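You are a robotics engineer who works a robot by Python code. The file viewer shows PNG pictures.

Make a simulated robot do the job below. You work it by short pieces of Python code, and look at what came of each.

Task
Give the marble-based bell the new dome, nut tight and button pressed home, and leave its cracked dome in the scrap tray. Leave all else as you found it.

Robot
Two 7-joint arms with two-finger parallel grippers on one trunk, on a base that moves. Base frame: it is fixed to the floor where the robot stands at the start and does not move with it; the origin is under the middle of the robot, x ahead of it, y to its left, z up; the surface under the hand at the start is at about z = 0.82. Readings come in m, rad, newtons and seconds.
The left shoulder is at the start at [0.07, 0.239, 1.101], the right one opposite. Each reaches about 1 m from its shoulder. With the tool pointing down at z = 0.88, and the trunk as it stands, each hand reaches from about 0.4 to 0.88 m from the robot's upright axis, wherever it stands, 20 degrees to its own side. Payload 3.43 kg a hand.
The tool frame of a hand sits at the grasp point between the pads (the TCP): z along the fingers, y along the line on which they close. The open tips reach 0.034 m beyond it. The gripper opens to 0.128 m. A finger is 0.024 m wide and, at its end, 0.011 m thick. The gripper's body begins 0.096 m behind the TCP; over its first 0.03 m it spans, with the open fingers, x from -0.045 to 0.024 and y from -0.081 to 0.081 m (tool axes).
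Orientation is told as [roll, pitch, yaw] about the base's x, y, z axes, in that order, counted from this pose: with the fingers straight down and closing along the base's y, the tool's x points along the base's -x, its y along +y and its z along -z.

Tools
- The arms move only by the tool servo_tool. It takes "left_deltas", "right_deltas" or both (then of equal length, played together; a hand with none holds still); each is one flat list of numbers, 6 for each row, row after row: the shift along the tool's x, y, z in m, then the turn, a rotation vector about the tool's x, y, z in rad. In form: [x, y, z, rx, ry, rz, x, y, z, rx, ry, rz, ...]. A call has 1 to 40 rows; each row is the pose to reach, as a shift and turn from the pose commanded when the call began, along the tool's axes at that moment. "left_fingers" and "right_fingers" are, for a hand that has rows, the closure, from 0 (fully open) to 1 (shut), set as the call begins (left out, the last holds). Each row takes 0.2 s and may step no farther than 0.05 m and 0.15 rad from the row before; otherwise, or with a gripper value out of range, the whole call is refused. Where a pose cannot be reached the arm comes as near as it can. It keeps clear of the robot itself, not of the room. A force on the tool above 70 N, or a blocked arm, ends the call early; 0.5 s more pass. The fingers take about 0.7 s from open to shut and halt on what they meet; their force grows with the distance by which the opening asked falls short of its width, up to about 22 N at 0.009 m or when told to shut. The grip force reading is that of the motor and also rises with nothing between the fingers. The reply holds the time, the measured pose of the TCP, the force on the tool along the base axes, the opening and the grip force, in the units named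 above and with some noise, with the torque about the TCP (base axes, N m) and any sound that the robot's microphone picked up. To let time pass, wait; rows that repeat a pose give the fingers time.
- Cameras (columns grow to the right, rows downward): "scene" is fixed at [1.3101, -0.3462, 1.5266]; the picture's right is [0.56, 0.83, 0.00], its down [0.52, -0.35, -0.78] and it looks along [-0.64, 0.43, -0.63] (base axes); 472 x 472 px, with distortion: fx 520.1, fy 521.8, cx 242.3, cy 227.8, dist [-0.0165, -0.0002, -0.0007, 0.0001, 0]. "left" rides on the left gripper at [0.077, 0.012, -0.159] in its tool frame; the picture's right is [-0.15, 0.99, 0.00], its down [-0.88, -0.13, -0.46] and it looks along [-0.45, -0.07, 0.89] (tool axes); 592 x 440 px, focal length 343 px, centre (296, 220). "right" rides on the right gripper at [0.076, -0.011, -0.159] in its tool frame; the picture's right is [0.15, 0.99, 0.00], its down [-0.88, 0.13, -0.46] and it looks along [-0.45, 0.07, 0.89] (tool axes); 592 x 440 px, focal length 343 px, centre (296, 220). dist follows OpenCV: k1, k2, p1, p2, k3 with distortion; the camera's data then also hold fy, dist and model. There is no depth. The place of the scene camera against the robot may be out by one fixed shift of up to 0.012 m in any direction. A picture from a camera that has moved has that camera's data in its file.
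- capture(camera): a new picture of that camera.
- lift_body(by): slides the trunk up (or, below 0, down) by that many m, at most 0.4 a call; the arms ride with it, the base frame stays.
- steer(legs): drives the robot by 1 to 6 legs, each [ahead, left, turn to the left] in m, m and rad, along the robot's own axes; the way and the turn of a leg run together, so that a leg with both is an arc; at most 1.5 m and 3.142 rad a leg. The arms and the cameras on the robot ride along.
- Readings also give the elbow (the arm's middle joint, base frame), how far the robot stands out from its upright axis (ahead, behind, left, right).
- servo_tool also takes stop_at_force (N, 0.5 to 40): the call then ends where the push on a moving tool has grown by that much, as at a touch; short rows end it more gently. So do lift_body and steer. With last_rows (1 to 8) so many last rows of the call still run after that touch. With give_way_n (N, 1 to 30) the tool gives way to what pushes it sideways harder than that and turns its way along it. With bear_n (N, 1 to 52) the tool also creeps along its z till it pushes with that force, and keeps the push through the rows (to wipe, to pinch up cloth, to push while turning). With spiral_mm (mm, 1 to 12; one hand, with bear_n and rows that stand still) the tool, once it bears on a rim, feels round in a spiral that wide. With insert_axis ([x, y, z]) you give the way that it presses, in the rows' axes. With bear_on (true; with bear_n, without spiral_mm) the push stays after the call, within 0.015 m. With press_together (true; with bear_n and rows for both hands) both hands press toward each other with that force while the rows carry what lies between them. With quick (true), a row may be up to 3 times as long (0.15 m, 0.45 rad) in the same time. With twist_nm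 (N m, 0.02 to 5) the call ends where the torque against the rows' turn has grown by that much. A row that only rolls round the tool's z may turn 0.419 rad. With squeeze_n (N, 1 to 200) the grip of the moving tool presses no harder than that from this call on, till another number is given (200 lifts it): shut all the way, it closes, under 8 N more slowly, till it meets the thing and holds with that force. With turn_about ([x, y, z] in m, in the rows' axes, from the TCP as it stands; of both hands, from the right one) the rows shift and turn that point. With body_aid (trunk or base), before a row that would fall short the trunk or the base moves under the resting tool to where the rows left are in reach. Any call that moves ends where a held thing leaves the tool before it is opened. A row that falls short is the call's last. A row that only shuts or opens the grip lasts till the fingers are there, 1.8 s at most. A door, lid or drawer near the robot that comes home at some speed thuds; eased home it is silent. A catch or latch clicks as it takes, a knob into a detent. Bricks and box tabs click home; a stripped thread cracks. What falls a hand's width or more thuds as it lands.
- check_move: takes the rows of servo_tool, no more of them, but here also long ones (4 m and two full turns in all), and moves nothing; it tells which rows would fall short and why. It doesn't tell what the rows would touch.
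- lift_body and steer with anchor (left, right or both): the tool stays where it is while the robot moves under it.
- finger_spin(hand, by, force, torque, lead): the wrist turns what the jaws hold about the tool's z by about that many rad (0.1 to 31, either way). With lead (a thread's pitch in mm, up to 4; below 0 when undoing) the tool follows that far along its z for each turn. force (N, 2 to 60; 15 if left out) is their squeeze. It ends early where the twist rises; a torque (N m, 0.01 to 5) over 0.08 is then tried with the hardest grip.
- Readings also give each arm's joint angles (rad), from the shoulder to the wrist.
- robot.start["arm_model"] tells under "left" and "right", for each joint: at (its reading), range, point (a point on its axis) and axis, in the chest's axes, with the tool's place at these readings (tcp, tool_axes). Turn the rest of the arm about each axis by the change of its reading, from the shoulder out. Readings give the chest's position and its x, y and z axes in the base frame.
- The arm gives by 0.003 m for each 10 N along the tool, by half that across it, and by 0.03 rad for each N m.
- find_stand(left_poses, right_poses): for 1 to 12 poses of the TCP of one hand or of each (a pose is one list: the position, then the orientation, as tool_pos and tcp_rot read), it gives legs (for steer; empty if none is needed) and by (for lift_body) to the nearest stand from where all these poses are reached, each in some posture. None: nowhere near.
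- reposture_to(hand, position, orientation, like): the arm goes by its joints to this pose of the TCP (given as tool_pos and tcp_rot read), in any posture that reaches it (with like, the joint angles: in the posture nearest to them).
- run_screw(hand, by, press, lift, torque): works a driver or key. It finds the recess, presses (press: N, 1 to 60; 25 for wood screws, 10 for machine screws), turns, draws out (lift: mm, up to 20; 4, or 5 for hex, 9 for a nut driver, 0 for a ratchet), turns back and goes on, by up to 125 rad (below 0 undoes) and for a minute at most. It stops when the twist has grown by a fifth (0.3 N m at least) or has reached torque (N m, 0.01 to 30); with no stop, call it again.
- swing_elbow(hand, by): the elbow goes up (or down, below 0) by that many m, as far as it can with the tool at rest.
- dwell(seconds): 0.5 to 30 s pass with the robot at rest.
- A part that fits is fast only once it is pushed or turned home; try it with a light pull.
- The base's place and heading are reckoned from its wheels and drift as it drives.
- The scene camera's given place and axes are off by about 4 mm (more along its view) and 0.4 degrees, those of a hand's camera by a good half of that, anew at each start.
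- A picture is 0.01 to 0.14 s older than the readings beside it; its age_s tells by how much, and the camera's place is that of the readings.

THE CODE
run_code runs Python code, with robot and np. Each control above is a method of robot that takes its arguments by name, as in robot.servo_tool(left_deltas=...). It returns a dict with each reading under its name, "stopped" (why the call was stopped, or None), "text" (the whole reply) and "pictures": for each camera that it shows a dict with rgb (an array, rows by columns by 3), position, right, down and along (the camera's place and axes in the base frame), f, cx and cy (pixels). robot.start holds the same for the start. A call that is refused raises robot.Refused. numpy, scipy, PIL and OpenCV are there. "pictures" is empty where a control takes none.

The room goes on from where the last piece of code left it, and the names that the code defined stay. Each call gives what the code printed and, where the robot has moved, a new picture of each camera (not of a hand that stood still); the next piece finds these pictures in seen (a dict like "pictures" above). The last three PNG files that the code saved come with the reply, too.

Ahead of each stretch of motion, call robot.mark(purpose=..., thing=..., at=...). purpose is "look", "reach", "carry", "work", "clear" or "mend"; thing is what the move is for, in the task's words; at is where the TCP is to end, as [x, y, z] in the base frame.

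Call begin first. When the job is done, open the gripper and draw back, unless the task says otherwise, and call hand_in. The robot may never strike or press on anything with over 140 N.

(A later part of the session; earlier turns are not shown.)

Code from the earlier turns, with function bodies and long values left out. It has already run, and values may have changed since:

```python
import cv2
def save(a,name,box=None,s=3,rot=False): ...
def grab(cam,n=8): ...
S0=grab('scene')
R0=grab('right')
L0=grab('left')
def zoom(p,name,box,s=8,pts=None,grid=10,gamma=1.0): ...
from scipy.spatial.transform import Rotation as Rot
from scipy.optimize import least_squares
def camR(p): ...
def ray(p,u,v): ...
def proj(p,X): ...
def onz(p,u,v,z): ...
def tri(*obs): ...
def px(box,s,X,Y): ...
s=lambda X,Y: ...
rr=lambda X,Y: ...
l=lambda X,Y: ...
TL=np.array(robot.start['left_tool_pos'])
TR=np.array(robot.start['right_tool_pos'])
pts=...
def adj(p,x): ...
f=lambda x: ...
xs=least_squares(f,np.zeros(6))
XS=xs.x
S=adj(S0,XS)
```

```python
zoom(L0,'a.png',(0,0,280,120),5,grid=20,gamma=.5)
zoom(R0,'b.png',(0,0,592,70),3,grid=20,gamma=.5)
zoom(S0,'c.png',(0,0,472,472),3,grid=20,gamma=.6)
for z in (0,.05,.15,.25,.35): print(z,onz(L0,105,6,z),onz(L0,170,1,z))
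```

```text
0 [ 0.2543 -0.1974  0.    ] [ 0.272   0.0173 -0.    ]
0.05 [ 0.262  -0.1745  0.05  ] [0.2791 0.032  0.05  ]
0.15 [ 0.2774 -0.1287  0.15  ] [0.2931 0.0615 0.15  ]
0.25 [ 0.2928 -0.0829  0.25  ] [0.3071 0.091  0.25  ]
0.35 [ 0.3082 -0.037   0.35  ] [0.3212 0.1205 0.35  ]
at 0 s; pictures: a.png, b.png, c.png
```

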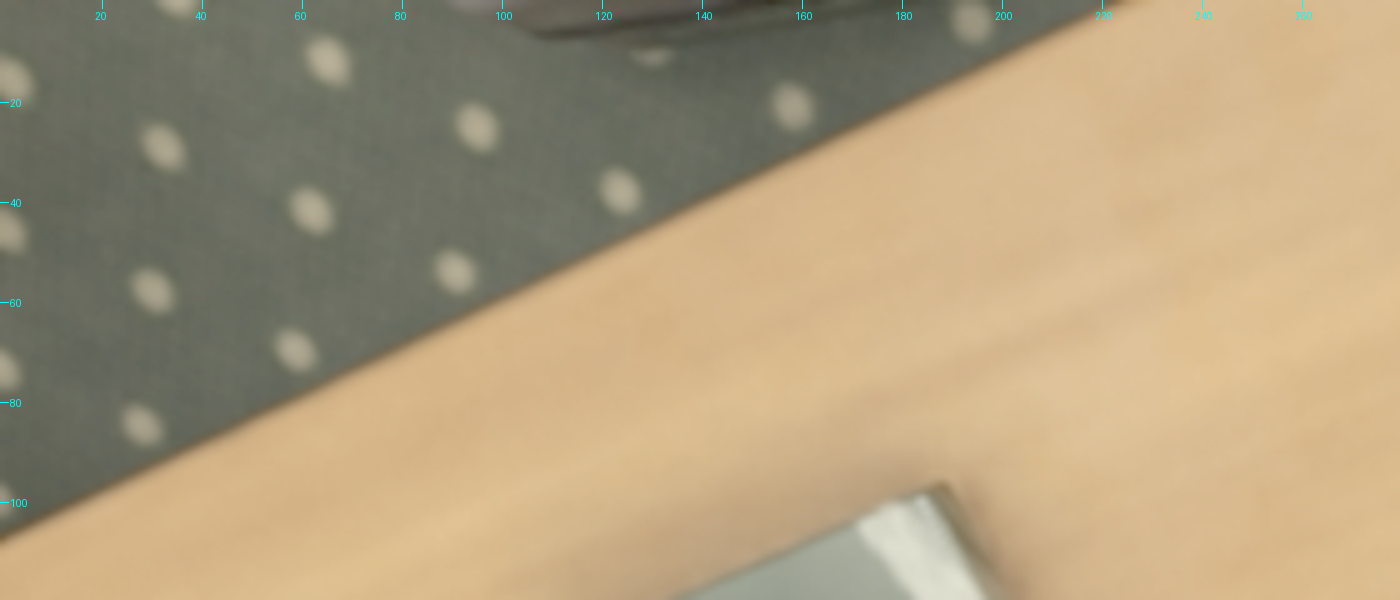

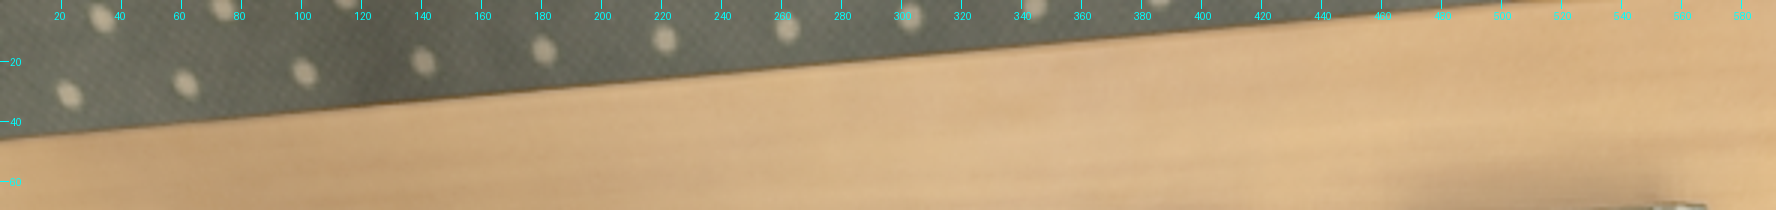

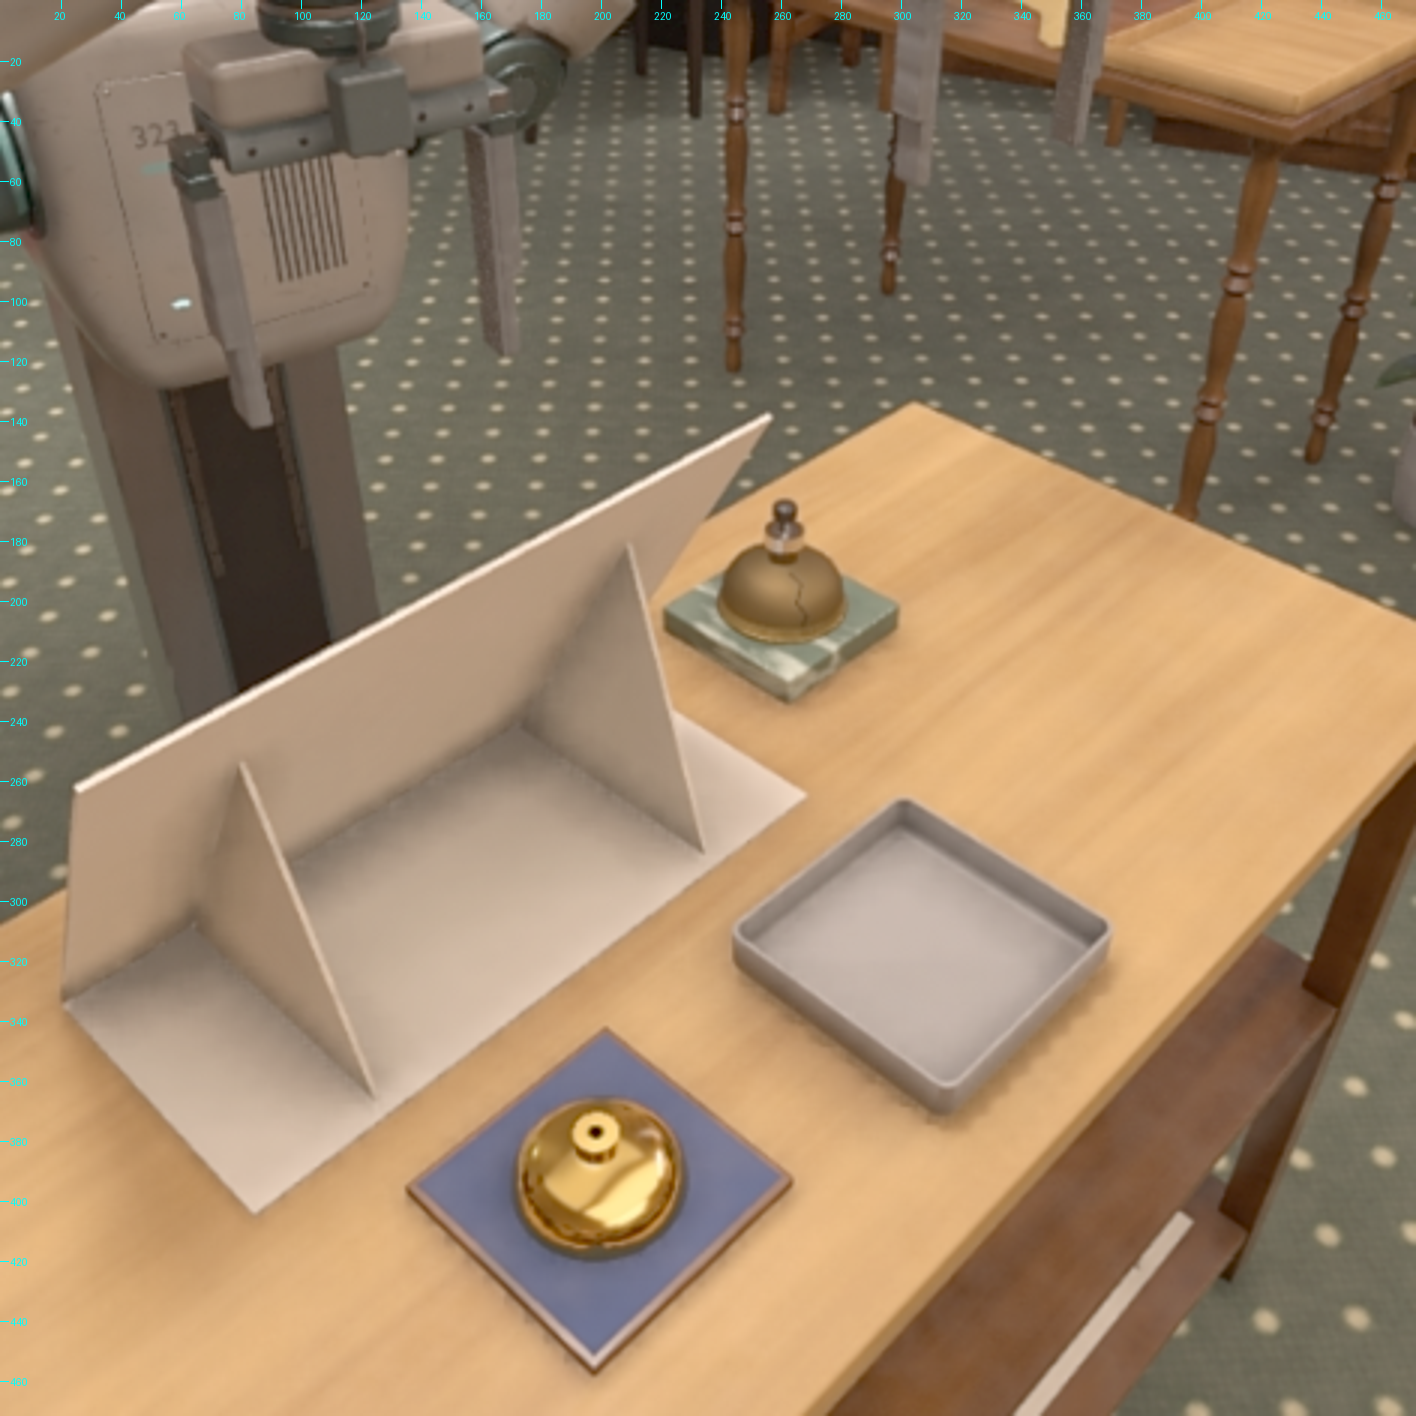

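```python
AM=robot.start['arm_model']
def fk(h,q,cpos,cR):
    m=AM[h];Rm=np.eye(3);t=np.zeros(3);P=[]
    for i in range(7):
        p=np.array(m['point'][i]);a=np.array(m['axis'][i]);a=a/np.linalg.norm(a)
        P.append(Rm@p+t)
        Ri=Rot.from_rotvec(a*(q[i]-m['at'][i])).as_matrix()
        t=t+Rm@(p-Ri@p);Rm=Rm@Ri
    P.append(Rm@np.array(m['tcp'])+t)
    return np.array(P)@cR.T+cpos, cR@Rm@np.array(m['tool_axes']).T
R00=np.diag([-1.,1,-1])
def Rt(rpy): return Rot.from_euler('xyz',rpy).as_matrix()@R00
TH=np.radians(12.8);U=np.array([np.cos(TH),np.sin(TH),0]);V=np.array([-U[1],U[0],0]);Z=np.array([0,0,1.])
def uv(u,v,z=0): return u*U+v*V+z*Z
board=np.array([uv(.5425+(.692-.5425)*a,v,.825+.261*a) for a in np.linspace(0,1,15) for v in np.linspace(-.467,-.046,30)])
def segd(a,b,P=board):
    t=np.clip((P-a)@(b-a)/((b-a)@(b-a)),0,1);return np.linalg.norm(P-a-t[:,None]*(b-a),axis=1).min()
def ik(h,pos,rpy,q0,cpos,cR,ez=None):
    rg=np.array(AM[h]['range'])
    def f(q):
        P,Rm=fk(h,q,cpos,cR)
        return np.r_[(P[7]-pos)*10,Rot.from_matrix(Rm@Rt(rpy).T).as_rotvec()*3,(q-q0)*.02,0 if ez is None else (P[3,2]-ez)*1]
    o=least_squares(f,np.clip(q0,rg[:,0]+1e-3,rg[:,1]-1e-3),bounds=rg.T);P,_=fk(h,o.x,cpos,cR)
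    return o.x,P,np.linalg.norm(P[7]-pos)
cR=Rot.from_euler('z',TH).as_matrix()
for lift in(.08,.15,.22):
    cp=uv(.115,0,1.101+lift);print('lift',lift)
    for h,tg in (('left',[([.57,.206,.95],TH)]),('right',[([.57,.206,.93],TH),([.865,.093,.90],TH),([.897,-.139,.895],TH),([.897,-.139,1.2],TH)])):
        q=np.array(robot.start[h+'_joint angles'])
        for pos,yaw in tg:
            q,P,e=ik(h,np.array(pos),[0,0,yaw],q,cp,cR)
            print(h,pos,q.round(2),'elbow',P[3],'err %.4f clear %.3f'%(e,segd(P[3],P[5])))
print(robot.check_move(left_deltas=[-.035,-.19,.2,0,0,0]))
```

```text
lift 0.08
left [0.57, 0.206, 0.95] [-1.15  2.57  1.09  2.17  1.73 -1.08  1.49] elbow [0.4167 0.5532 1.3223] err 0.0432 clear 0.239
right [0.57, 0.206, 0.93] [ 1.45  0.13 -1.48  1.82 -1.66  1.67 -1.46] elbow [ 0.6503 -0.1211  1.1355] err 0.0000 clear 0.098
right [0.865, 0.093, 0.9] [ 1.46  0.25 -1.49  1.03 -1.68  1.57 -2.36] elbow [ 0.6567 -0.1735  1.1408] err 0.0000 clear 0.053
right [0.897, -0.139, 0.895] [ 1.45  0.66 -1.48  1.19 -1.67  1.55 -2.61] elbow [ 0.6296 -0.3458  1.1406] err 0.0000 clear 0.050
right [0.897, -0.139, 1.2] [ 1.87  0.53 -1.41  0.91 -1.55  1.98 -2.73] elbow [ 0.6291 -0.2962  1.302 ] err 0.0000 clear 0.256
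lift 0.15
left [0.57, 0.206, 0.95] [-1.15  2.57  0.91  2.2   1.61 -0.9   1.5 ] elbow [0.4166 0.5558 1.3871] err 0.0664 clear 0.269
right [0.57, 0.206, 0.93] [ 1.34  0.13 -1.55  1.8  -1.79  1.62 -1.48] elbow [ 0.6428 -0.1242  1.1576] err 0.0000 clear 0.117
right [0.865, 0.093, 0.9] [ 1.37  0.23 -1.51  0.98 -1.74  1.48 -2.39] elbow [ 0.6506 -0.1663  1.171 ] err 0.0000 clear 0.072
right [0.897, -0.139, 0.895] [ 1.35  0.64 -1.49  1.14 -1.71  1.45 -2.63] elbow [ 0.6271 -0.3381  1.1746] err 0.0000 clear 0.066
right [0.897, -0.139, 1.2] [ 1.76  0.59 -1.41  1.06 -1.56  1.89 -2.66] elbow [ 0.6325 -0.3211  1.3297] err 0.0000 clear 0.279
lift 0.22
left [0.57, 0.206, 0.95] [-1.15  2.57  0.75  2.21  1.5  -0.73  1.53] elbow [0.4157 0.5587 1.4527] err 0.0995 clear 0.307
right [0.57, 0.206, 0.93] [ 1.24  0.13 -1.61  1.74 -1.9   1.55 -1.52] elbow [ 0.6308 -0.1262  1.1839] err 0.0000 clear 0.129
right [0.865, 0.093, 0.9] [ 1.28  0.19 -1.52  0.88 -1.79  1.39 -2.44] elbow [ 0.6401 -0.1507  1.2029] err 0.0000 clear 0.089
right [0.897, -0.139, 0.895] [ 1.25  0.59 -1.5   1.05 -1.75  1.36 -2.68] elbow [ 0.6238 -0.3227  1.2085] err 0.0000 clear 0.081
right [0.897, -0.139, 1.2] [ 1.66  0.63 -1.41  1.15 -1.59  1.8  -2.62] elbow [ 0.6331 -0.3366  1.3606] err 0.0000 clear 0.303
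{'stopped': None, 'text': 'every row is in reach', 'every row is in reach': '', 'pictures': {}}
at 0 s; pictures: scene
```

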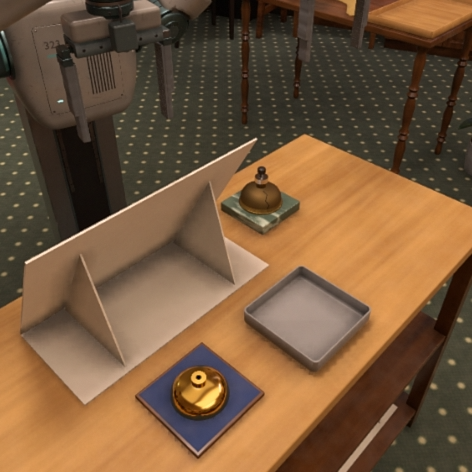

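```python
for lift in(.0,.1,.2):
    cp=uv(.115,0,1.101+lift);print('lift',lift)
    for ez in (0,.1,.2):
      for h,tg in (('left',[([.57,.206,.95],TH)]),('right',[([.57,.206,.93],TH),([.865,.093,.90],TH),([.897,-.139,.895],TH)])):
        q=np.array(robot.start['right_joint angles'])
        if h=='left': q=np.array([1.6,.8,-1.6,2.0,1.5,-1.5,0.5])
        for pos,yaw in tg:
            best=None
            for q0 in ([q] if h=='right' else [q,q*[1,1,-1,1,1,1,1]]):
                o=ik(h,np.array(pos),[0,0,yaw],q0,cp,cR,cp[2]+ez)
                if best is None or o[2]+.001*np.abs(o[0]-q0).sum()<best[0]: best=(o[2]+.001*np.abs(o[0]-q0).sum(),o)
            q,P,e=best[1]
            print(h,pos,q.round(2),'elbow',P[3],'err %.4f clear %.3f'%(e,segd(P[3],P[5])))
```

```text
lift 0.0
left [0.57, 0.206, 0.95] [ 1.54  0.46 -1.3   2.05  1.68 -1.81  1.6 ] elbow [0.4749 0.5194 1.102 ] err 0.0000 clear 0.181
right [0.57, 0.206, 0.93] [ 1.55  0.11 -1.38  1.81 -1.54  1.76 -1.45] elbow [ 0.6518 -0.1157  1.1011] err 0.0000 clear 0.079
right [0.865, 0.093, 0.9] [ 1.56  0.25 -1.43  1.04 -1.65  1.68 -2.36] elbow [ 0.6586 -0.1727  1.1011] err 0.0000 clear 0.027
right [0.897, -0.139, 0.895] [ 1.56  0.66 -1.46  1.2  -1.62  1.67 -2.61] elbow [ 0.6315 -0.3463  1.1008] err 0.0000 clear 0.030
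left [0.57, 0.206, 0.95] [ 1.83  0.49 -1.65  2.05  1.8  -1.51  1.55] elbow [0.457  0.5243 1.2008] err 0.0000 clear 0.181
right [0.57, 0.206, 0.93] [ 1.81  0.12 -1.67  1.81 -1.35  1.45 -1.49] elbow [ 0.6414 -0.1228  1.2   ] err 0.0000 clear 0.130
right [0.865, 0.093, 0.9] [ 1.83  0.2  -2.07  1.04 -1.11  1.34 -2.42] elbow [ 0.6464 -0.1575  1.1984] err 0.0000 clear 0.088
right [0.897, -0.139, 0.895] [ 1.89  0.6  -2.14  1.2  -1.17  1.32 -2.67] elbow [ 0.6255 -0.3282  1.201 ] err 0.0000 clear 0.078
left [0.57, 0.206, 0.95] [ 2.11  0.42 -2.01  2.05  1.95 -1.19  1.45] elbow [0.4339 0.494  1.2994] err 0.0000 clear 0.181
right [0.57, 0.206, 0.93] [ 2.07  0.05 -1.99  1.81 -1.12  1.12 -1.6 ] elbow [ 0.6003 -0.1037  1.2984] err 0.0000 clear 0.156
right [0.865, 0.093, 0.9] [ 2.    0.04 -2.57  1.04 -0.6   1.12 -2.62] elbow [ 0.6199 -0.107   1.2578] err 0.0005 clear 0.114
right [0.897, -0.139, 0.895] [ 2.05  0.46 -2.57  1.2  -0.82  1.12 -2.81] elbow [ 0.6191 -0.2844  1.2586] err 0.0003 clear 0.100
lift 0.1
left [0.57, 0.206, 0.95] [ 1.57  0.49 -1.62  2.08  1.55 -1.53  1.59] elbow [0.4685 0.5282 1.201 ] err 0.0000 clear 0.181
right [0.57, 0.206, 0.93] [ 1.57  0.12 -1.67  1.82 -1.59  1.47 -1.45] elbow [ 0.6526 -0.1202  1.2003] err 0.0000 clear 0.127
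right [0.865, 0.093, 0.9] [ 1.58  0.23 -1.83  1.02 -1.42  1.37 -2.37] elbow [ 0.6582 -0.167   1.1999] err 0.0000 clear 0.090
right [0.897, -0.139, 0.895] [ 1.59  0.64 -1.83  1.18 -1.46  1.35 -2.62] elbow [ 0.6339 -0.3396  1.2011] err 0.0000 clear 0.078
left [0.57, 0.206, 0.95] [ 1.84  0.44 -1.96  2.08  1.67 -1.22  1.57] elbow [0.469  0.508  1.2998] err 0.0000 clear 0.181
right [0.57, 0.206, 0.93] [ 1.83  0.06 -1.97  1.82 -1.39  1.15 -1.48] elbow [ 0.6365 -0.0977  1.2991] err 0.0000 clear 0.151
right [0.865, 0.093, 0.9] [ 1.84  0.05 -2.54  1.02 -0.72  1.02 -2.57] elbow [ 0.6397 -0.1051  1.2925] err 0.0001 clear 0.131
right [0.897, -0.139, 0.895] [ 1.89  0.45 -2.57  1.18 -0.87  0.98 -2.79] elbow [ 0.6392 -0.2774  1.3007] err 0.0000 clear 0.117
left [0.57, 0.206, 0.95] [ 2.11  0.28 -2.3   2.08  1.84 -0.86  1.5 ] elbow [0.4634 0.4467 1.3982] err 0.0000 clear 0.181
right [0.57, 0.206, 0.93] [ 2.1  -0.11 -2.3   1.82 -1.07  0.77 -1.64] elbow [ 0.5804 -0.0415  1.3963] err 0.0000 clear 0.170
right [0.865, 0.093, 0.9] [ 1.85  0.04 -2.57  1.03 -0.69  1.   -2.58] elbow [ 0.6381 -0.1023  1.2969] err 0.0012 clear 0.132
right [0.897, -0.139, 0.895] [ 1.89  0.45 -2.57  1.19 -0.87  0.98 -2.78] elbow [ 0.6389 -0.278   1.3016] err 0.0008 clear 0.117
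lift 0.2
left [0.57, 0.206, 0.95] [ 1.59  0.44 -1.94  2.03  1.43 -1.24  1.61] elbow [0.4803 0.5115 1.2999] err 0.0000 clear 0.181
right [0.57, 0.206, 0.93] [ 1.59  0.06 -1.98  1.76 -1.62  1.17 -1.44] elbow [ 0.6474 -0.095   1.2994] err 0.0000 clear 0.150
right [0.865, 0.093, 0.9] [ 1.61  0.09 -2.33  0.91 -1.02  1.03 -2.5 ] elbow [ 0.6518 -0.1157  1.2956] err 0.0001 clear 0.134
right [0.897, -0.139, 0.895] [ 1.62  0.51 -2.29  1.08 -1.15  1.   -2.71] elbow [ 0.648  -0.2916  1.3017] err 0.0000 clear 0.118
left [0.57, 0.206, 0.95] [ 1.85  0.29 -2.29  2.03  1.56 -0.89  1.64] elbow [0.498  0.4592 1.3983] err 0.0000 clear 0.181
right [0.57, 0.206, 0.93] [ 1.85 -0.1  -2.3   1.76 -1.36  0.79 -1.47] elbow [ 0.6172 -0.0362  1.3973] err 0.0000 clear 0.168
right [0.865, 0.093, 0.9] [ 1.67  0.02 -2.57  0.92 -0.75  0.93 -2.59] elbow [ 0.6461 -0.091   1.3193] err 0.0011 clear 0.141
right [0.897, -0.139, 0.895] [ 1.71  0.42 -2.57  1.09 -0.88  0.87 -2.81] elbow [ 0.6528 -0.261   1.3321] err 0.0007 clear 0.128
left [0.57, 0.206, 0.95] [ 2.03  0.08 -2.57  2.03  1.73 -0.55  1.61] elbow [0.5044 0.377  1.4705] err 0.0003 clear 0.181
right [0.57, 0.206, 0.93] [ 2.03 -0.32 -2.57  1.76 -0.95  0.47 -1.71] elbow [0.5581 0.034  1.4574] err 0.0005 clear 0.171
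right [0.865, 0.093, 0.9] [ 1.68  0.02 -2.57  0.93 -0.75  0.92 -2.58] elbow [ 0.6463 -0.0922  1.3213] err 0.0023 clear 0.142
right [0.897, -0.139, 0.895] [ 1.72  0.42 -2.57  1.09 -0.88  0.87 -2.8 ] elbow [ 0.6526 -0.2619  1.3333] err 0.0016 clear 0.128
at 0 s; pictures: none, as the robot has not moved
```

```python
def ikm(h,pos,rpy,q0,cpos,cR):
    rg=np.array(AM[h]['range'])
    def f(q):
        P,Rm=fk(h,q,cpos,cR);m=np.minimum(q-rg[:,0],rg[:,1]-q)
        return np.r_[(P[7]-pos)*100,Rot.from_matrix(Rm@Rt(rpy).T).as_rotvec()*30,(q-q0)*.01,np.maximum(0,.4-m)]
    o=least_squares(f,q0);q=o.x;P,_=fk(h,q,cpos,cR)
    return q,P,np.minimum(q-rg[:,0],rg[:,1]-q).min(),np.linalg.norm(P[7]-pos)
qL=np.array(robot.start['left_joint angles'])
print('now',ikm('left',np.array([.57,.206,.95]),[0,0,0],qL,np.array([0,0,1.101]),np.eye(3))[2])
for th in (0,TH,.45):
  cR=Rot.from_euler('z',th).as_matrix()
  for v0 in (0,-.05,-.1,-.15):
    out=[]
    for lift in(0,.06,.12,.18):
        cp=uv(.12,v0,1.101+lift)
        out.append(ikm('left',np.array([.57,.206,.95]),[0,0,0],qL,cp,cR)[2])
    sh=uv(.12,v0,1.22)+cR@[.0657,-.2406,0]
    print('th %.2f v %.2f'%(th,v0),'left margin',np.round(out,2),'right dist',[round(np.linalg.norm(np.array(p)+[0,0,.236]-sh),3) for p in([.57,.206,.93],[.86,.08,.895],[.897,-.139,.895])])
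```

```text
now 0.03662939136980414
th 0.00 v 0.00 left margin [ 0.09  0.05  0.   -0.05] right dist [np.float64(0.574), np.float64(0.744), np.float64(0.724)]
th 0.00 v -0.05 left margin [0.21 0.16 0.11 0.02] right dist [np.float64(0.603), np.float64(0.754), np.float64(0.72)]
th 0.00 v -0.10 left margin [0.2  0.17 0.18 0.09] right dist [np.float64(0.636), np.float64(0.768), np.float64(0.719)]
th 0.00 v -0.15 left margin [0.19 0.16 0.17 0.18] right dist [np.float64(0.67), np.float64(0.785), np.float64(0.722)]
th 0.22 v 0.00 left margin [-0.16 -0.19 -0.23 -0.93] right dist [np.float64(0.525), np.float64(0.689), np.float64(0.671)]
th 0.22 v -0.05 left margin [-0.05 -0.09 -0.12 -0.83] right dist [np.float64(0.556), np.float64(0.7), np.float64(0.666)]
th 0.22 v -0.10 left margin [ 0.06  0.02 -0.02 -0.06] right dist [np.float64(0.59), np.float64(0.714), np.float64(0.664)]
th 0.22 v -0.15 left margin [0.16 0.13 0.08 0.01] right dist [np.float64(0.626), np.float64(0.731), np.float64(0.667)]
th 0.45 v 0.00 left margin [-0.41 -0.43 -0.46 -0.49] right dist [np.float64(0.471), np.float64(0.634), np.float64(0.623)]
th 0.45 v -0.05 left margin [-0.3  -0.33 -0.36 -0.39] right dist [np.float64(0.503), np.float64(0.644), np.float64(0.616)]
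th 0.45 v -0.10 left margin [-0.2  -0.23 -0.26 -0.29] right dist [np.float64(0.539), np.float64(0.658), np.float64(0.613)]
th 0.45 v -0.15 left margin [-0.1  -0.13 -0.16 -0.2 ] right dist [np.float64(0.577), np.float64(0.676), np.float64(0.613)]
at 0 s; pictures: none, as the robot has not moved
```

```python
B=np.array([.570,.206,0])
cR=Rot.from_euler('z',TH).as_matrix()
for v0 in(-.04,-.08):
  for lift in (.12,.17):
    cp=uv(.12,v0,1.101+lift)
    for yaw in (-.9,-1.2,-1.5):
        out=[]
        for tilt in(.25,.35,.45,.55):
            rpy=[0,-tilt,yaw];pos=B+[0,0,.918]-Rt(rpy)[:,2]*.034
            o=ikm('left',pos,rpy,qL,cp,cR);out.append(o[2])
            if tilt==.45: qq=o[0]
        print(v0,lift,yaw,np.round(out,2),qq.round(2))
    q=np.array(robot.start['right_joint angles'])
    for pos in ([.57,.206,.93],[.865,.09,.895],[.897,-.139,.895]):
        for ez in(-.05,.03):
            q,P,e=ik('right',np.array(pos),[0,0,-.3],q,cp,cR,cp[2]+ez);print('   R',pos,q.round(2),P[3],'%.4f %.3f'%(e,segd(P[3],P[5])))
```

```text
-0.04 0.12 -0.9 [-0.01  0.03  0.08  0.09] [-1.07  2.49  0.69  2.33  1.14 -0.51  0.68]
-0.04 0.12 -1.2 [-0.01  0.04  0.08 -0.06] [-1.06  2.48  0.68  2.23  1.61 -0.44 -0.06]
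-0.04 0.12 -1.5 [-0.02  0.02  0.06  0.07] [-1.08  2.51  0.69  2.12  2.04 -0.52 -0.74]
   R [0.57, 0.206, 0.93] [ 1.45  0.04 -1.59  1.73 -1.69  1.57 -0.92] [ 0.6551 -0.1212  1.1707] 0.0000 0.117
   R [0.57, 0.206, 0.93] [ 1.65  0.01 -1.82  1.73 -1.52  1.31 -0.91] [ 0.6542 -0.1106  1.25  ] 0.0000 0.138
   R [0.865, 0.09, 0.895] [ 1.46  0.18 -1.62  0.99 -1.62  1.45 -1.8 ] [ 0.667  -0.1811  1.1723] 0.0000 0.072
   R [0.865, 0.09, 0.895] [ 1.67  0.11 -2.14  0.99 -1.16  1.18 -1.86] [ 0.6654 -0.1571  1.2473] 0.0000 0.113
   R [0.897, -0.139, 0.895] [ 1.44  0.61 -1.59  1.22 -1.64  1.45 -2.  ] [ 0.6491 -0.3651  1.1739] 0.0000 0.067
   R [0.897, -0.139, 0.895] [ 1.68  0.56 -2.08  1.22 -1.31  1.19 -2.03] [ 0.6567 -0.3461  1.2483] 0.0000 0.100
-0.04 0.17 -0.9 [-0.05 -0.02 -0.01 -0.02] [-1.17  2.53  0.63  2.3   0.89 -0.48  0.86]
-0.04 0.17 -1.2 [-0.05 -0.01 -0.01 -0.01] [-1.16  2.53  0.63  2.2   1.4  -0.37  0.09]
-0.04 0.17 -1.5 [-0.05 -0.02 -0.02 -0.02] [-1.17  2.55  0.65  2.09  1.95 -0.43 -0.71]
   R [0.57, 0.206, 0.93] [ 1.46  0.02 -1.74  1.71 -1.7   1.42 -0.92] [ 0.6539 -0.1171  1.2202] 0.0000 0.131
   R [0.57, 0.206, 0.93] [ 1.66 -0.03 -1.97  1.71 -1.52  1.16 -0.91] [ 0.649  -0.0943  1.2999] 0.0000 0.150
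   R [0.865, 0.09, 0.895] [ 1.47  0.14 -1.84  0.93 -1.48  1.29 -1.83] [ 0.665  -0.1673  1.2216] 0.0000 0.100
   R [0.865, 0.09, 0.895] [ 1.68  0.01 -2.44  0.93 -0.87  1.   -1.96] [ 0.6576 -0.1214  1.2946] 0.0001 0.132
   R [0.897, -0.139, 0.895] [ 1.46  0.58 -1.79  1.17 -1.55  1.29 -2.02] [ 0.6529 -0.3534  1.2248] 0.0000 0.090
   R [0.897, -0.139, 0.895] [ 1.69  0.48 -2.3   1.17 -1.16  1.01 -2.09] [ 0.6634 -0.3182  1.2976] 0.0000 0.119
-0.08 0.12 -0.9 [ 0.07  0.12  0.14 -0.14] [-1.01  2.41  0.6   2.33  1.22 -0.47  0.52]
-0.08 0.12 -1.2 [0.07 0.12 0.14 0.15] [-1.01  2.41  0.6   2.23  1.72 -0.44 -0.25]
-0.08 0.12 -1.5 [0.06 0.1  0.11 0.11] [-1.04  2.44  0.62  2.12  2.11 -0.54 -0.89]
   R [0.57, 0.206, 0.93] [ 1.45 -0.06 -1.59  1.63 -1.69  1.57 -0.93] [ 0.6517 -0.1221  1.1707] 0.0000 0.119
   R [0.57, 0.206, 0.93] [ 1.65 -0.08 -1.82  1.63 -1.5   1.31 -0.92] [ 0.6499 -0.1117  1.25  ] 0.0000 0.139
   R [0.865, 0.09, 0.895] [ 1.46  0.09 -1.63  0.91 -1.62  1.45 -1.79] [ 0.6697 -0.1831  1.1724] 0.0000 0.072
   R [0.865, 0.09, 0.895] [ 1.67  0.02 -2.18  0.91 -1.09  1.18 -1.86] [ 0.6656 -0.1577  1.2465] 0.0000 0.113
   R [0.897, -0.139, 0.895] [ 1.45  0.56 -1.6   1.23 -1.64  1.45 -1.94] [ 0.6648 -0.3811  1.174 ] 0.0000 0.068
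   R [0.897, -0.139, 0.895] [ 1.68  0.5  -2.07  1.23 -1.32  1.19 -1.96] [ 0.6712 -0.3618  1.2485] 0.0000 0.102
-0.08 0.17 -0.9 [ 0.01  0.03 -0.27  0.04] [-0.96  2.84  0.16  2.3   2.63  0.26 -0.8 ]
-0.08 0.17 -1.2 [0.02 0.03 0.04 0.04] [-1.11  2.45  0.55  2.2   1.53 -0.35 -0.12]
-0.08 0.17 -1.5 [0.01 0.02 0.02 0.02] [-1.13  2.48  0.58  2.09  2.05 -0.44 -0.89]
   R [0.57, 0.206, 0.93] [ 1.46 -0.07 -1.73  1.6  -1.68  1.42 -0.93] [ 0.6501 -0.118   1.2203] 0.0000 0.132
   R [0.57, 0.206, 0.93] [ 1.66 -0.13 -1.98  1.6  -1.48  1.15 -0.93] [ 0.6431 -0.0958  1.2998] 0.0000 0.151
   R [0.865, 0.09, 0.895] [ 1.47  0.05 -1.86  0.85 -1.44  1.29 -1.83] [ 0.6662 -0.1683  1.2216] 0.0000 0.100
   R [0.865, 0.09, 0.895] [ 1.68 -0.1  -2.52  0.85 -0.74  1.   -1.99] [ 0.6533 -0.1193  1.292 ] 0.0001 0.130
   R [0.897, -0.139, 0.895] [ 1.47  0.53 -1.79  1.18 -1.55  1.29 -1.95] [ 0.6679 -0.3693  1.2252] 0.0000 0.092
   R [0.897, -0.139, 0.895] [ 1.69  0.43 -2.29  1.18 -1.17  1.02 -2.02] [ 0.6764 -0.3338  1.2978] 0.0000 0.120
at 0 s; pictures: none, as the robot has not moved
```

```python
robot.mark(purpose="reach",thing="marble-based bell",at=[0.571,0.445,1.27])
r=robot.lift_body(by=0.11);print(r['stopped'])
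r=robot.steer(legs=[[0.1237,-0.0658,0.21]]);print(r['text'])
last=r
```

```text
None
t: 4.2
left_tool_pos: [0.5715, 0.4463, 1.2669]
left_tcp_rot: [-0.003, 0.0, 0.21]
left_wrist_force: [-0.7, -0.6, 0.2]
left_wrist_torque: [-0.02, 0.02, 0.01]
left_finger_gap: 0.1281
left_finger_force: 0.0
left_joint angles: [-0.387, 2.374, 0.564, 1.669, 2.299, -1.527, 0.468]
left_elbow: [0.236, 0.5048, 1.4982]
right_tool_pos: [0.7311, -0.006, 1.267]
right_tcp_rot: [-0.002, 0.0, 0.209]
right_wrist_force: [0.3, -0.2, 0.2]
right_wrist_torque: [-0.01, -0.03, 0.01]
right_finger_gap: 0.1282
right_finger_force: 0.0
right_joint angles: [1.897, 0.342, -1.258, 1.452, -1.29, 2.011, -1.92]
right_elbow: [0.6522, -0.3003, 1.3546]
trunk travel left (down, up): [-0.691, 0.249]
robot x, y, heading: [0.133, -0.0511, 0.209]
stands out: [0.648, 0.299, 0.614, 0.434]
chest position: [0.135, -0.0492, 1.21]
chest axes: [[0.9781, 0.208, -0.0034], [-0.208, 0.9781, -0.0012], [0.0031, 0.0019, 1.0]]
at 4 s; pictures: scene, right, left
```

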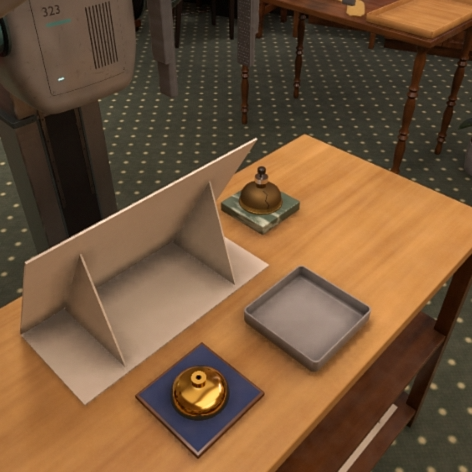

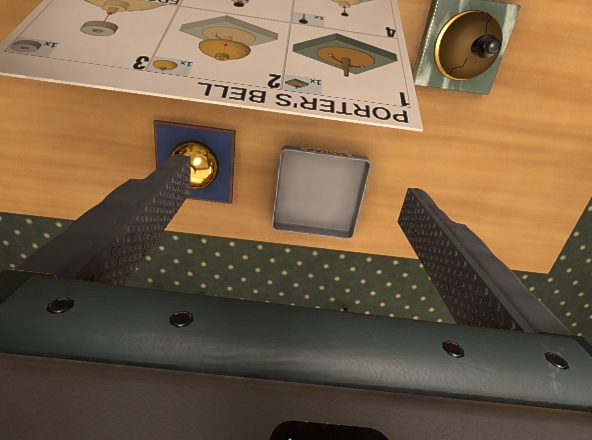

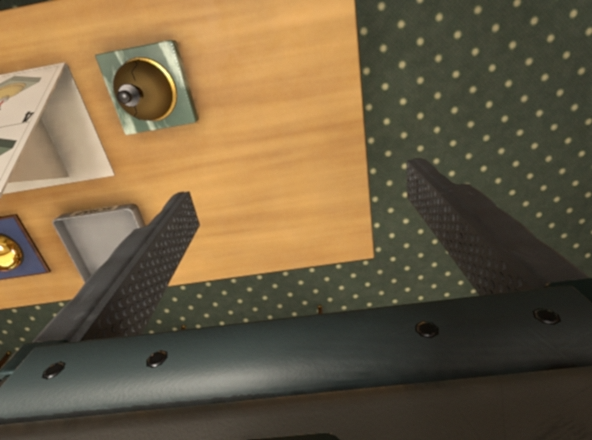

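```python
S1=grab('scene');R1=grab('right');L1=grab('left')
print(S1['position'])
save(R1['rgb'],'a.png',(0,0,400,250),4,True)
zoom(R1,'b.png',(405,0,535,140),8)
zoom(L1,'c.png',(85,25,210,145),8)
```

```text
[ 1.3101 -0.3462  1.5266]
at 4 s; pictures: a.png, b.png, c.png
```

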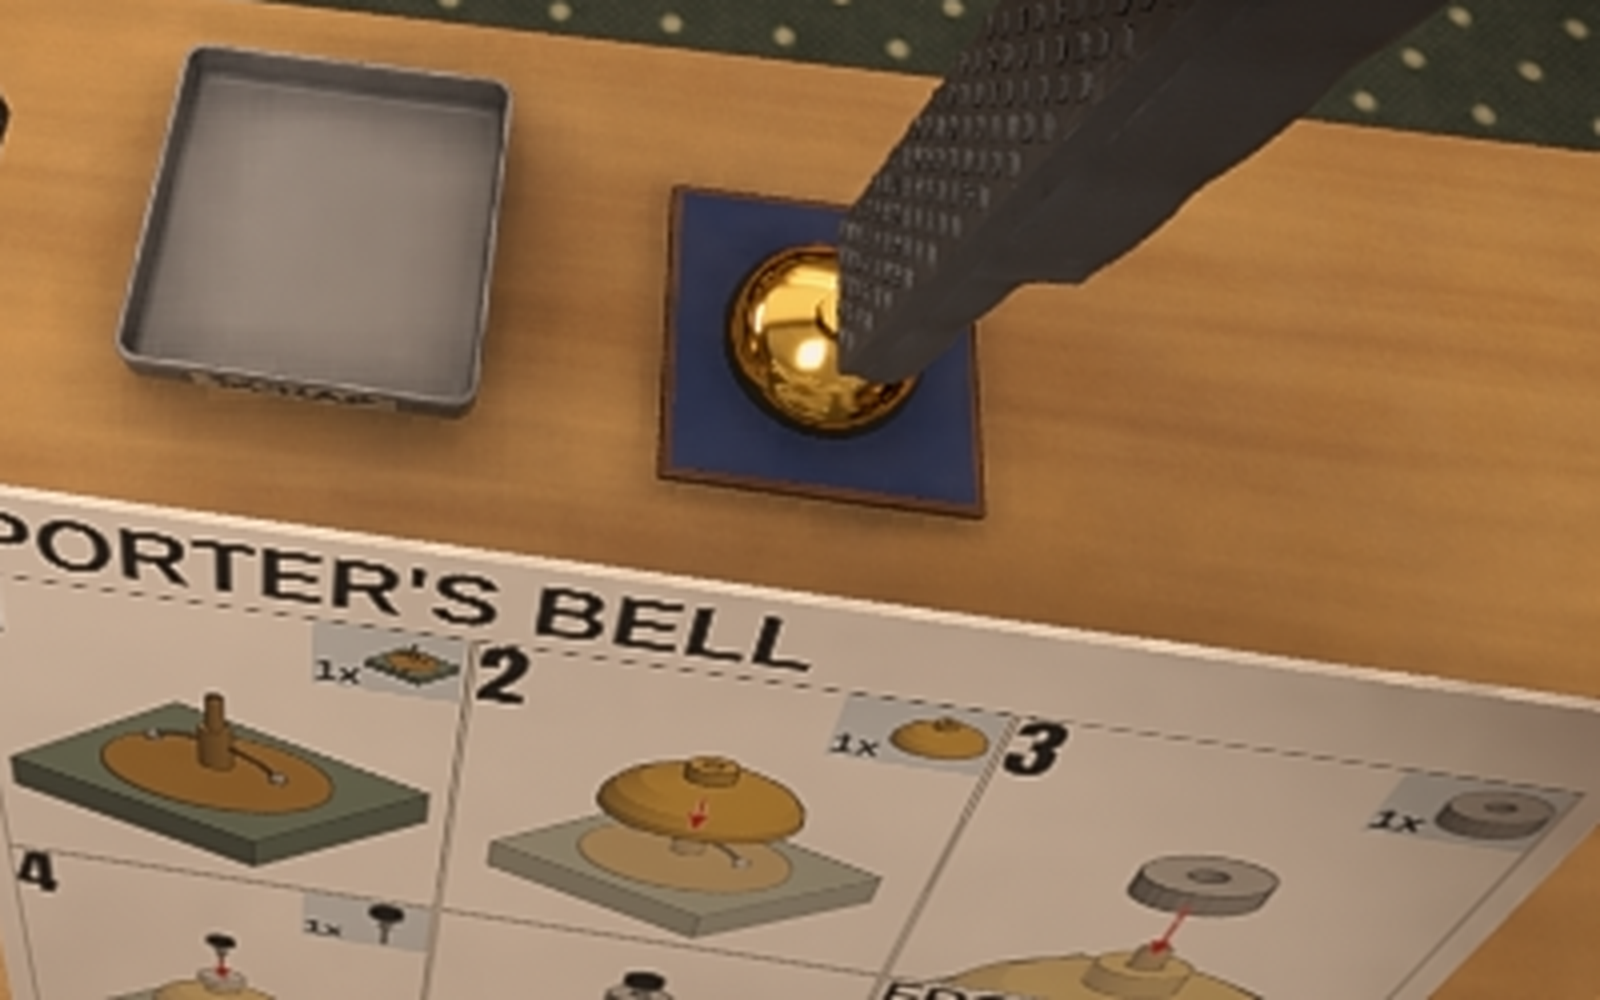

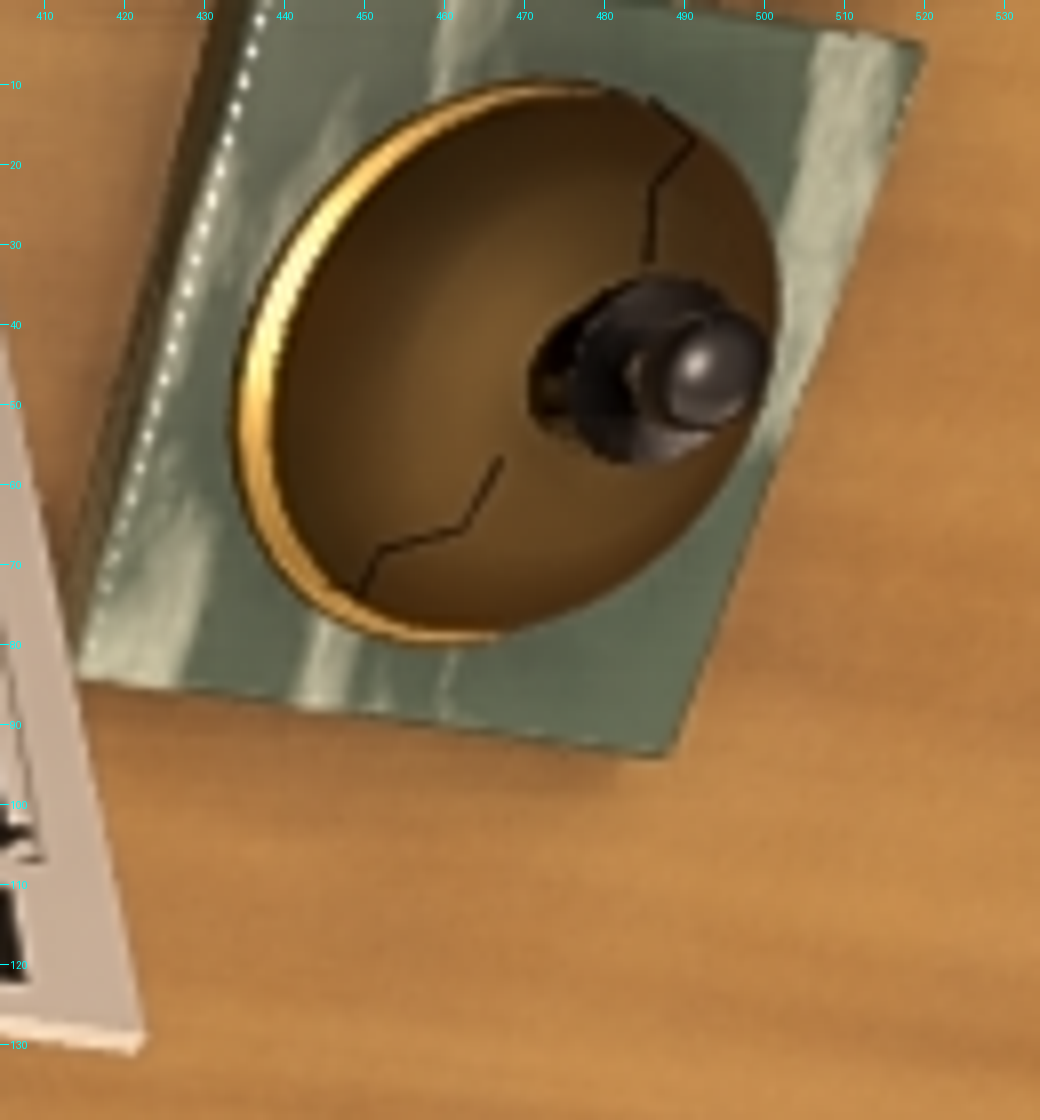

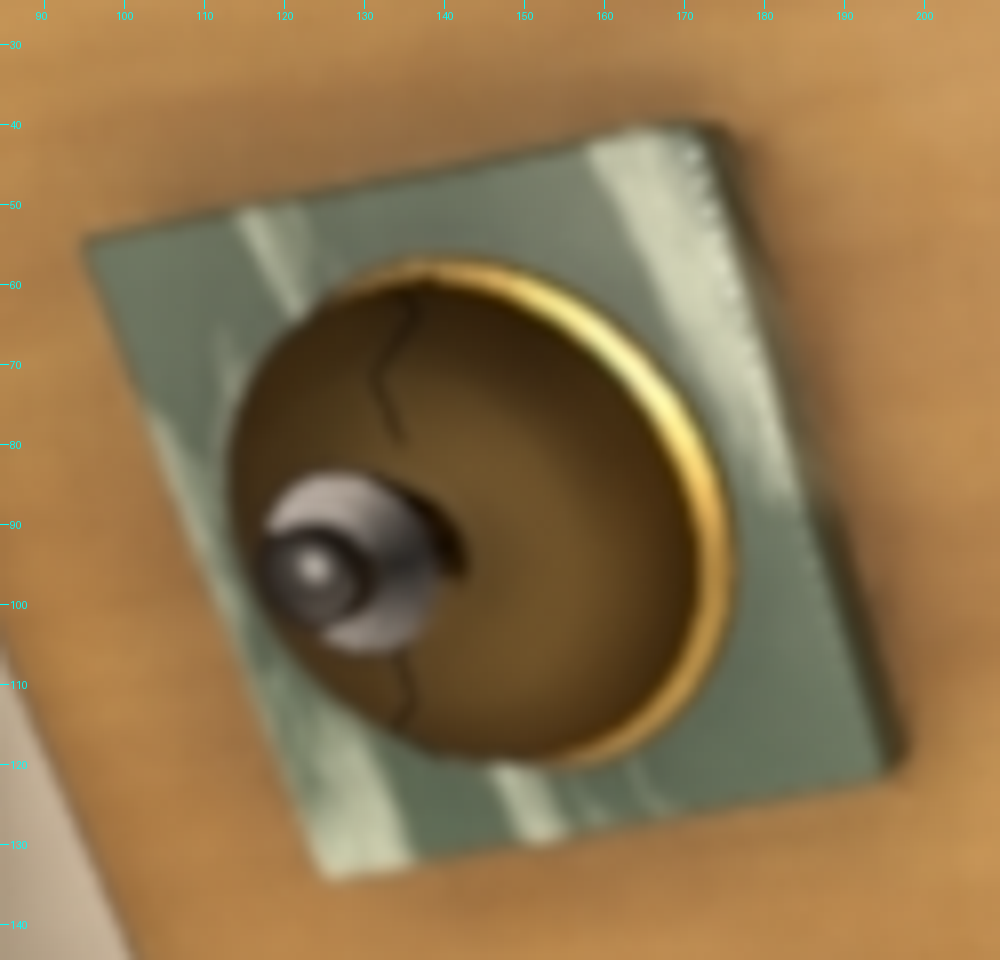

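```python
r1=lambda X,Y:(R1,*px((405,0),8,X,Y)); l1=lambda X,Y:(L1,*px((85,25),8,X,Y))
for n,o in dict(c_fr=[r1(78,680),l1(325,885)],c_fl=[r1(670,760),l1(892,780)],c_nl=[r1(928,45),l1(695,122)],btn=[r1(715,370),l1(310,577)],nut=[r1(655,370),l1(350,563)]).items(): print(n,tri(*o))
print('stand top',tri((R1,422.5,129.5),(S,256.5,138)))
print('mat',[onz(R1,*p,.827) for p in[(153.5,120.3),(235.5,130),(231.5,203.5)]])
print('tray',[onz(R1,*p,.847) for p in[(280,148),(372,160),(353,239),(271,229.5)]])
from scipy.spatial.transform import Slerp
from scipy.interpolate import PchipInterpolator
CMD={}
def sync(h,r): CMD[h]=(np.array(r[h+'_tool_pos']),Rt(r[h+'_tcp_rot']))
sync('left',last);sync('right',last)
def torows(h,poses):
    p0,R0_=CMD[h]
    return [float(x) for p,Rm in poses for x in np.r_[R0_.T@(p-p0),Rot.from_matrix(R0_.T@Rm).as_rotvec()]]
def path(h,wps,v=.035,w=.12,nmin=3,blend=.03):
    # wps: list of (pos, R or None); blended corners, eased ends
    P=[CMD[h][0]];Rs=[CMD[h][1]]
    for p,Rm in wps: P.append(np.array(p,float));Rs.append(Rs[-1] if Rm is None else Rm)
    P=np.array(P);RR=Rot.from_matrix(Rs)
    d=[max(np.linalg.norm(P[i+1]-P[i])/v,(RR[i].inv()*RR[i+1]).magnitude()/w,1e-3) for i in range(len(P)-1)]
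    T=np.r_[0,np.cumsum(d)];sl=Slerp(T,RR)
    n=max(nmin,int(np.ceil(T[-1]))+2)
    sp=np.minimum(1,np.minimum(np.arange(1,n+1),np.arange(n,0,-1))/2.9);ts=np.cumsum(sp)/sp.sum()*T[-1]
    out=[]
    for t in ts:
        t=min(t,T[-1]);b=min(blend/v,t,T[-1]-t);tt=np.clip(np.linspace(t-b,t+b,11),0,T[-1])
        out.append((np.array([np.interp(tt,T,P[:,k]).mean() for k in range(3)]),sl(tt).mean().as_matrix()))
    return out
def brief(r,h):
    print('t',r['t'],'stopped:',r['stopped'],'|',*[f"{k}={r[h+'_'+k]}" for k in('tool_pos','tcp_rot','wrist_force','wrist_torque','finger_gap','finger_force','joint angles','elbow')],'chest',r['chest position'])
    for k,v in r.items():
        if k not in robot.start: print('   *',k,':',v)
def run(h,poses,fingers=None,**kw):
    global last
    a={h+'_deltas':torows(h,poses)}
    if fingers is not None: a[h+'_fingers']=float(fingers)
    r=robot.servo_tool(**a,**kw);last=r
    if r['stopped'] or 'bear_n' in kw or 'give_way_n' in kw: sync(h,r)
    else: CMD[h]=poses[-1]
    brief(r,h);return r
def check(h,poses): return robot.check_move(**{h+'_deltas':torows(h,poses)})['text']
gap=lambda g:1-g/.128
RL=Rt([0,-.30,-1.0])
for dz in (.04,0):
    tip=np.array([.572,.207,.917+dz]);pp=path('left',[(tip-RL[:,2]*.034,RL)]);print(len(pp),check('left',pp))
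for tl in (0,.15,.22):
    RLx=Rt([0,-tl,-1.0]);print(tl,check('left',path('left',[(np.array([.572,.207,.91])-RLx[:,2]*.034,RLx)])))
```

```text
c_fr (array([0.6477, 0.16  , 0.8478]), [array([-0.,  0.]), array([-0., -0.])])
c_fl (array([0.6193, 0.2797, 0.844 ]), [array([ 0. , -0.2]), array([0.1, 0.1])])
c_nl (array([0.4998, 0.2514, 0.8447]), [array([ 0.1, -0.3]), array([0.1, 0.3])])
btn (array([0.5726, 0.2056, 0.9296]), [array([-0.,  0.]), array([-0., -0.])])
nut (array([0.5728, 0.2048, 0.9118]), [array([ 0. , -0.1]), array([0. , 0.1])])
stand top (array([0.686 , 0.1072, 1.0874]), [array([-0.3, -0.3]), array([ 0.2, -0.1])])
mat [array([ 0.8522, -0.2215,  0.827 ]), array([ 0.8194, -0.086 ,  0.827 ]), array([ 0.9563, -0.0552,  0.827 ])]
tray [array([ 0.817 , -0.0046,  0.847 ]), array([0.7813, 0.1521, 0.847 ]), array([0.9373, 0.1876, 0.847 ]), array([0.9729, 0.0312, 0.847 ])]
13 every row is in reach
14 every row is in reach
0 every row is in reach
0.15 every row is in reach
0.22 every row is in reach
at 4 s; pictures: scene
```

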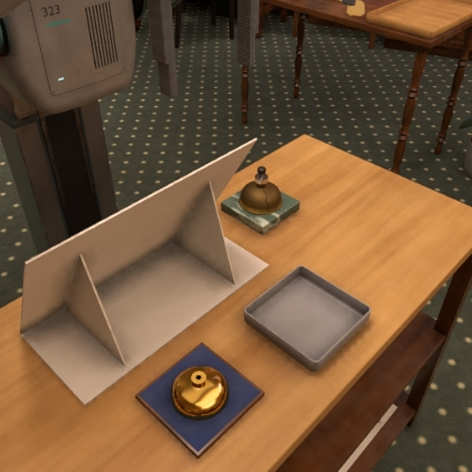

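```python
cp=np.array(last['chest position']);cR=np.array(last['chest axes']).T
B=np.array([.5727,.2053,0])
for yaw in(-.3,-.65,-1.0,-1.3):
  for tl in (0,.15,.25):
    rpy=[0,-tl,yaw];o=ikm('left',B+[0,0,.917]-Rt(rpy)[:,2]*.034,rpy,qL,cp,cR);print(yaw,tl,o[0].round(2),round(o[2],3))
```

```text
-0.3 0 [-1.08  2.61  0.86  2.17  1.71 -0.98  0.93] -0.045
-0.3 0.15 [-1.06  2.56  0.82  2.29  1.47 -0.89  1.11] 0.007
-0.3 0.25 [-1.05  2.53  0.79  2.36  1.28 -0.86  1.25] 0.037
-0.65 0 [-1.08  2.61  0.86  2.17  1.71 -0.98  0.58] -0.045
-0.65 0.15 [-1.05  2.54  0.8   2.26  1.53 -0.85  0.68] 0.028
-0.65 0.25 [-1.03  2.49  0.75  2.32  1.38 -0.76  0.77] 0.074
-1.0 0 [-1.08  2.61  0.86  2.17  1.71 -0.98  0.23] -0.045
-1.0 0.15 [-1.05  2.53  0.79  2.23  1.63 -0.82  0.23] 0.037
-1.0 0.25 [-1.02  2.48  0.74  2.26  1.56 -0.7   0.23] 0.089
-1.3 0 [-1.08  2.61  0.86  2.17  1.71 -0.98 -0.07] -0.045
-1.3 0.15 [-1.05  2.53  0.79  2.19  1.72 -0.82 -0.15] 0.037
-1.3 0.25 [-1.03  2.48  0.73  2.2   1.74 -0.71 -0.23] 0.086
at 4 s; pictures: none, as the robot has not moved
```

```python
RL=Rt([0,-.25,-1.1])
tcpL=lambda tip:np.array(tip)-RL[:,2]*.034
tg=tcpL(B+[0,0,.948])
robot.mark(purpose="reach",thing="button",at=[float(x) for x in tcpL(B+[0,0,.917])])
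pp=path('left',[(tg+[0,0.01,.06],RL),(tg,RL)]);print(check('left',pp))
r=run('left',pp,fingers=gap(.036))
L2=grab('left');S2=grab('scene');R2=grab('right');rL2=r
zoom(L2,'a.png',(200,70,400,270),5,grid=20,gamma=.7);zoom(S2,'b.png',(210,125,310,235),9)
```

```text
every row is in reach
t 8.4 stopped: None | tool_pos=[0.5684, 0.2104, 0.9817] tcp_rot=[-0.003, -0.252, -1.1] wrist_force=[1.0, 0.8, -0.1] wrist_torque=[-0.01, 0.03, -0.01] finger_gap=0.0359 finger_force=0.0 joint angles=[-0.944, 2.466, 0.747, 2.264, 1.717, -0.728, 0.035] elbow=[0.3889, 0.5037, 1.3928] chest [0.1358, -0.0504, 1.2118]
   * left joints allow a turn about the tool's z of : [2.967, -2.967]
at 8 s; pictures: scene, left, a.png, b.png
```

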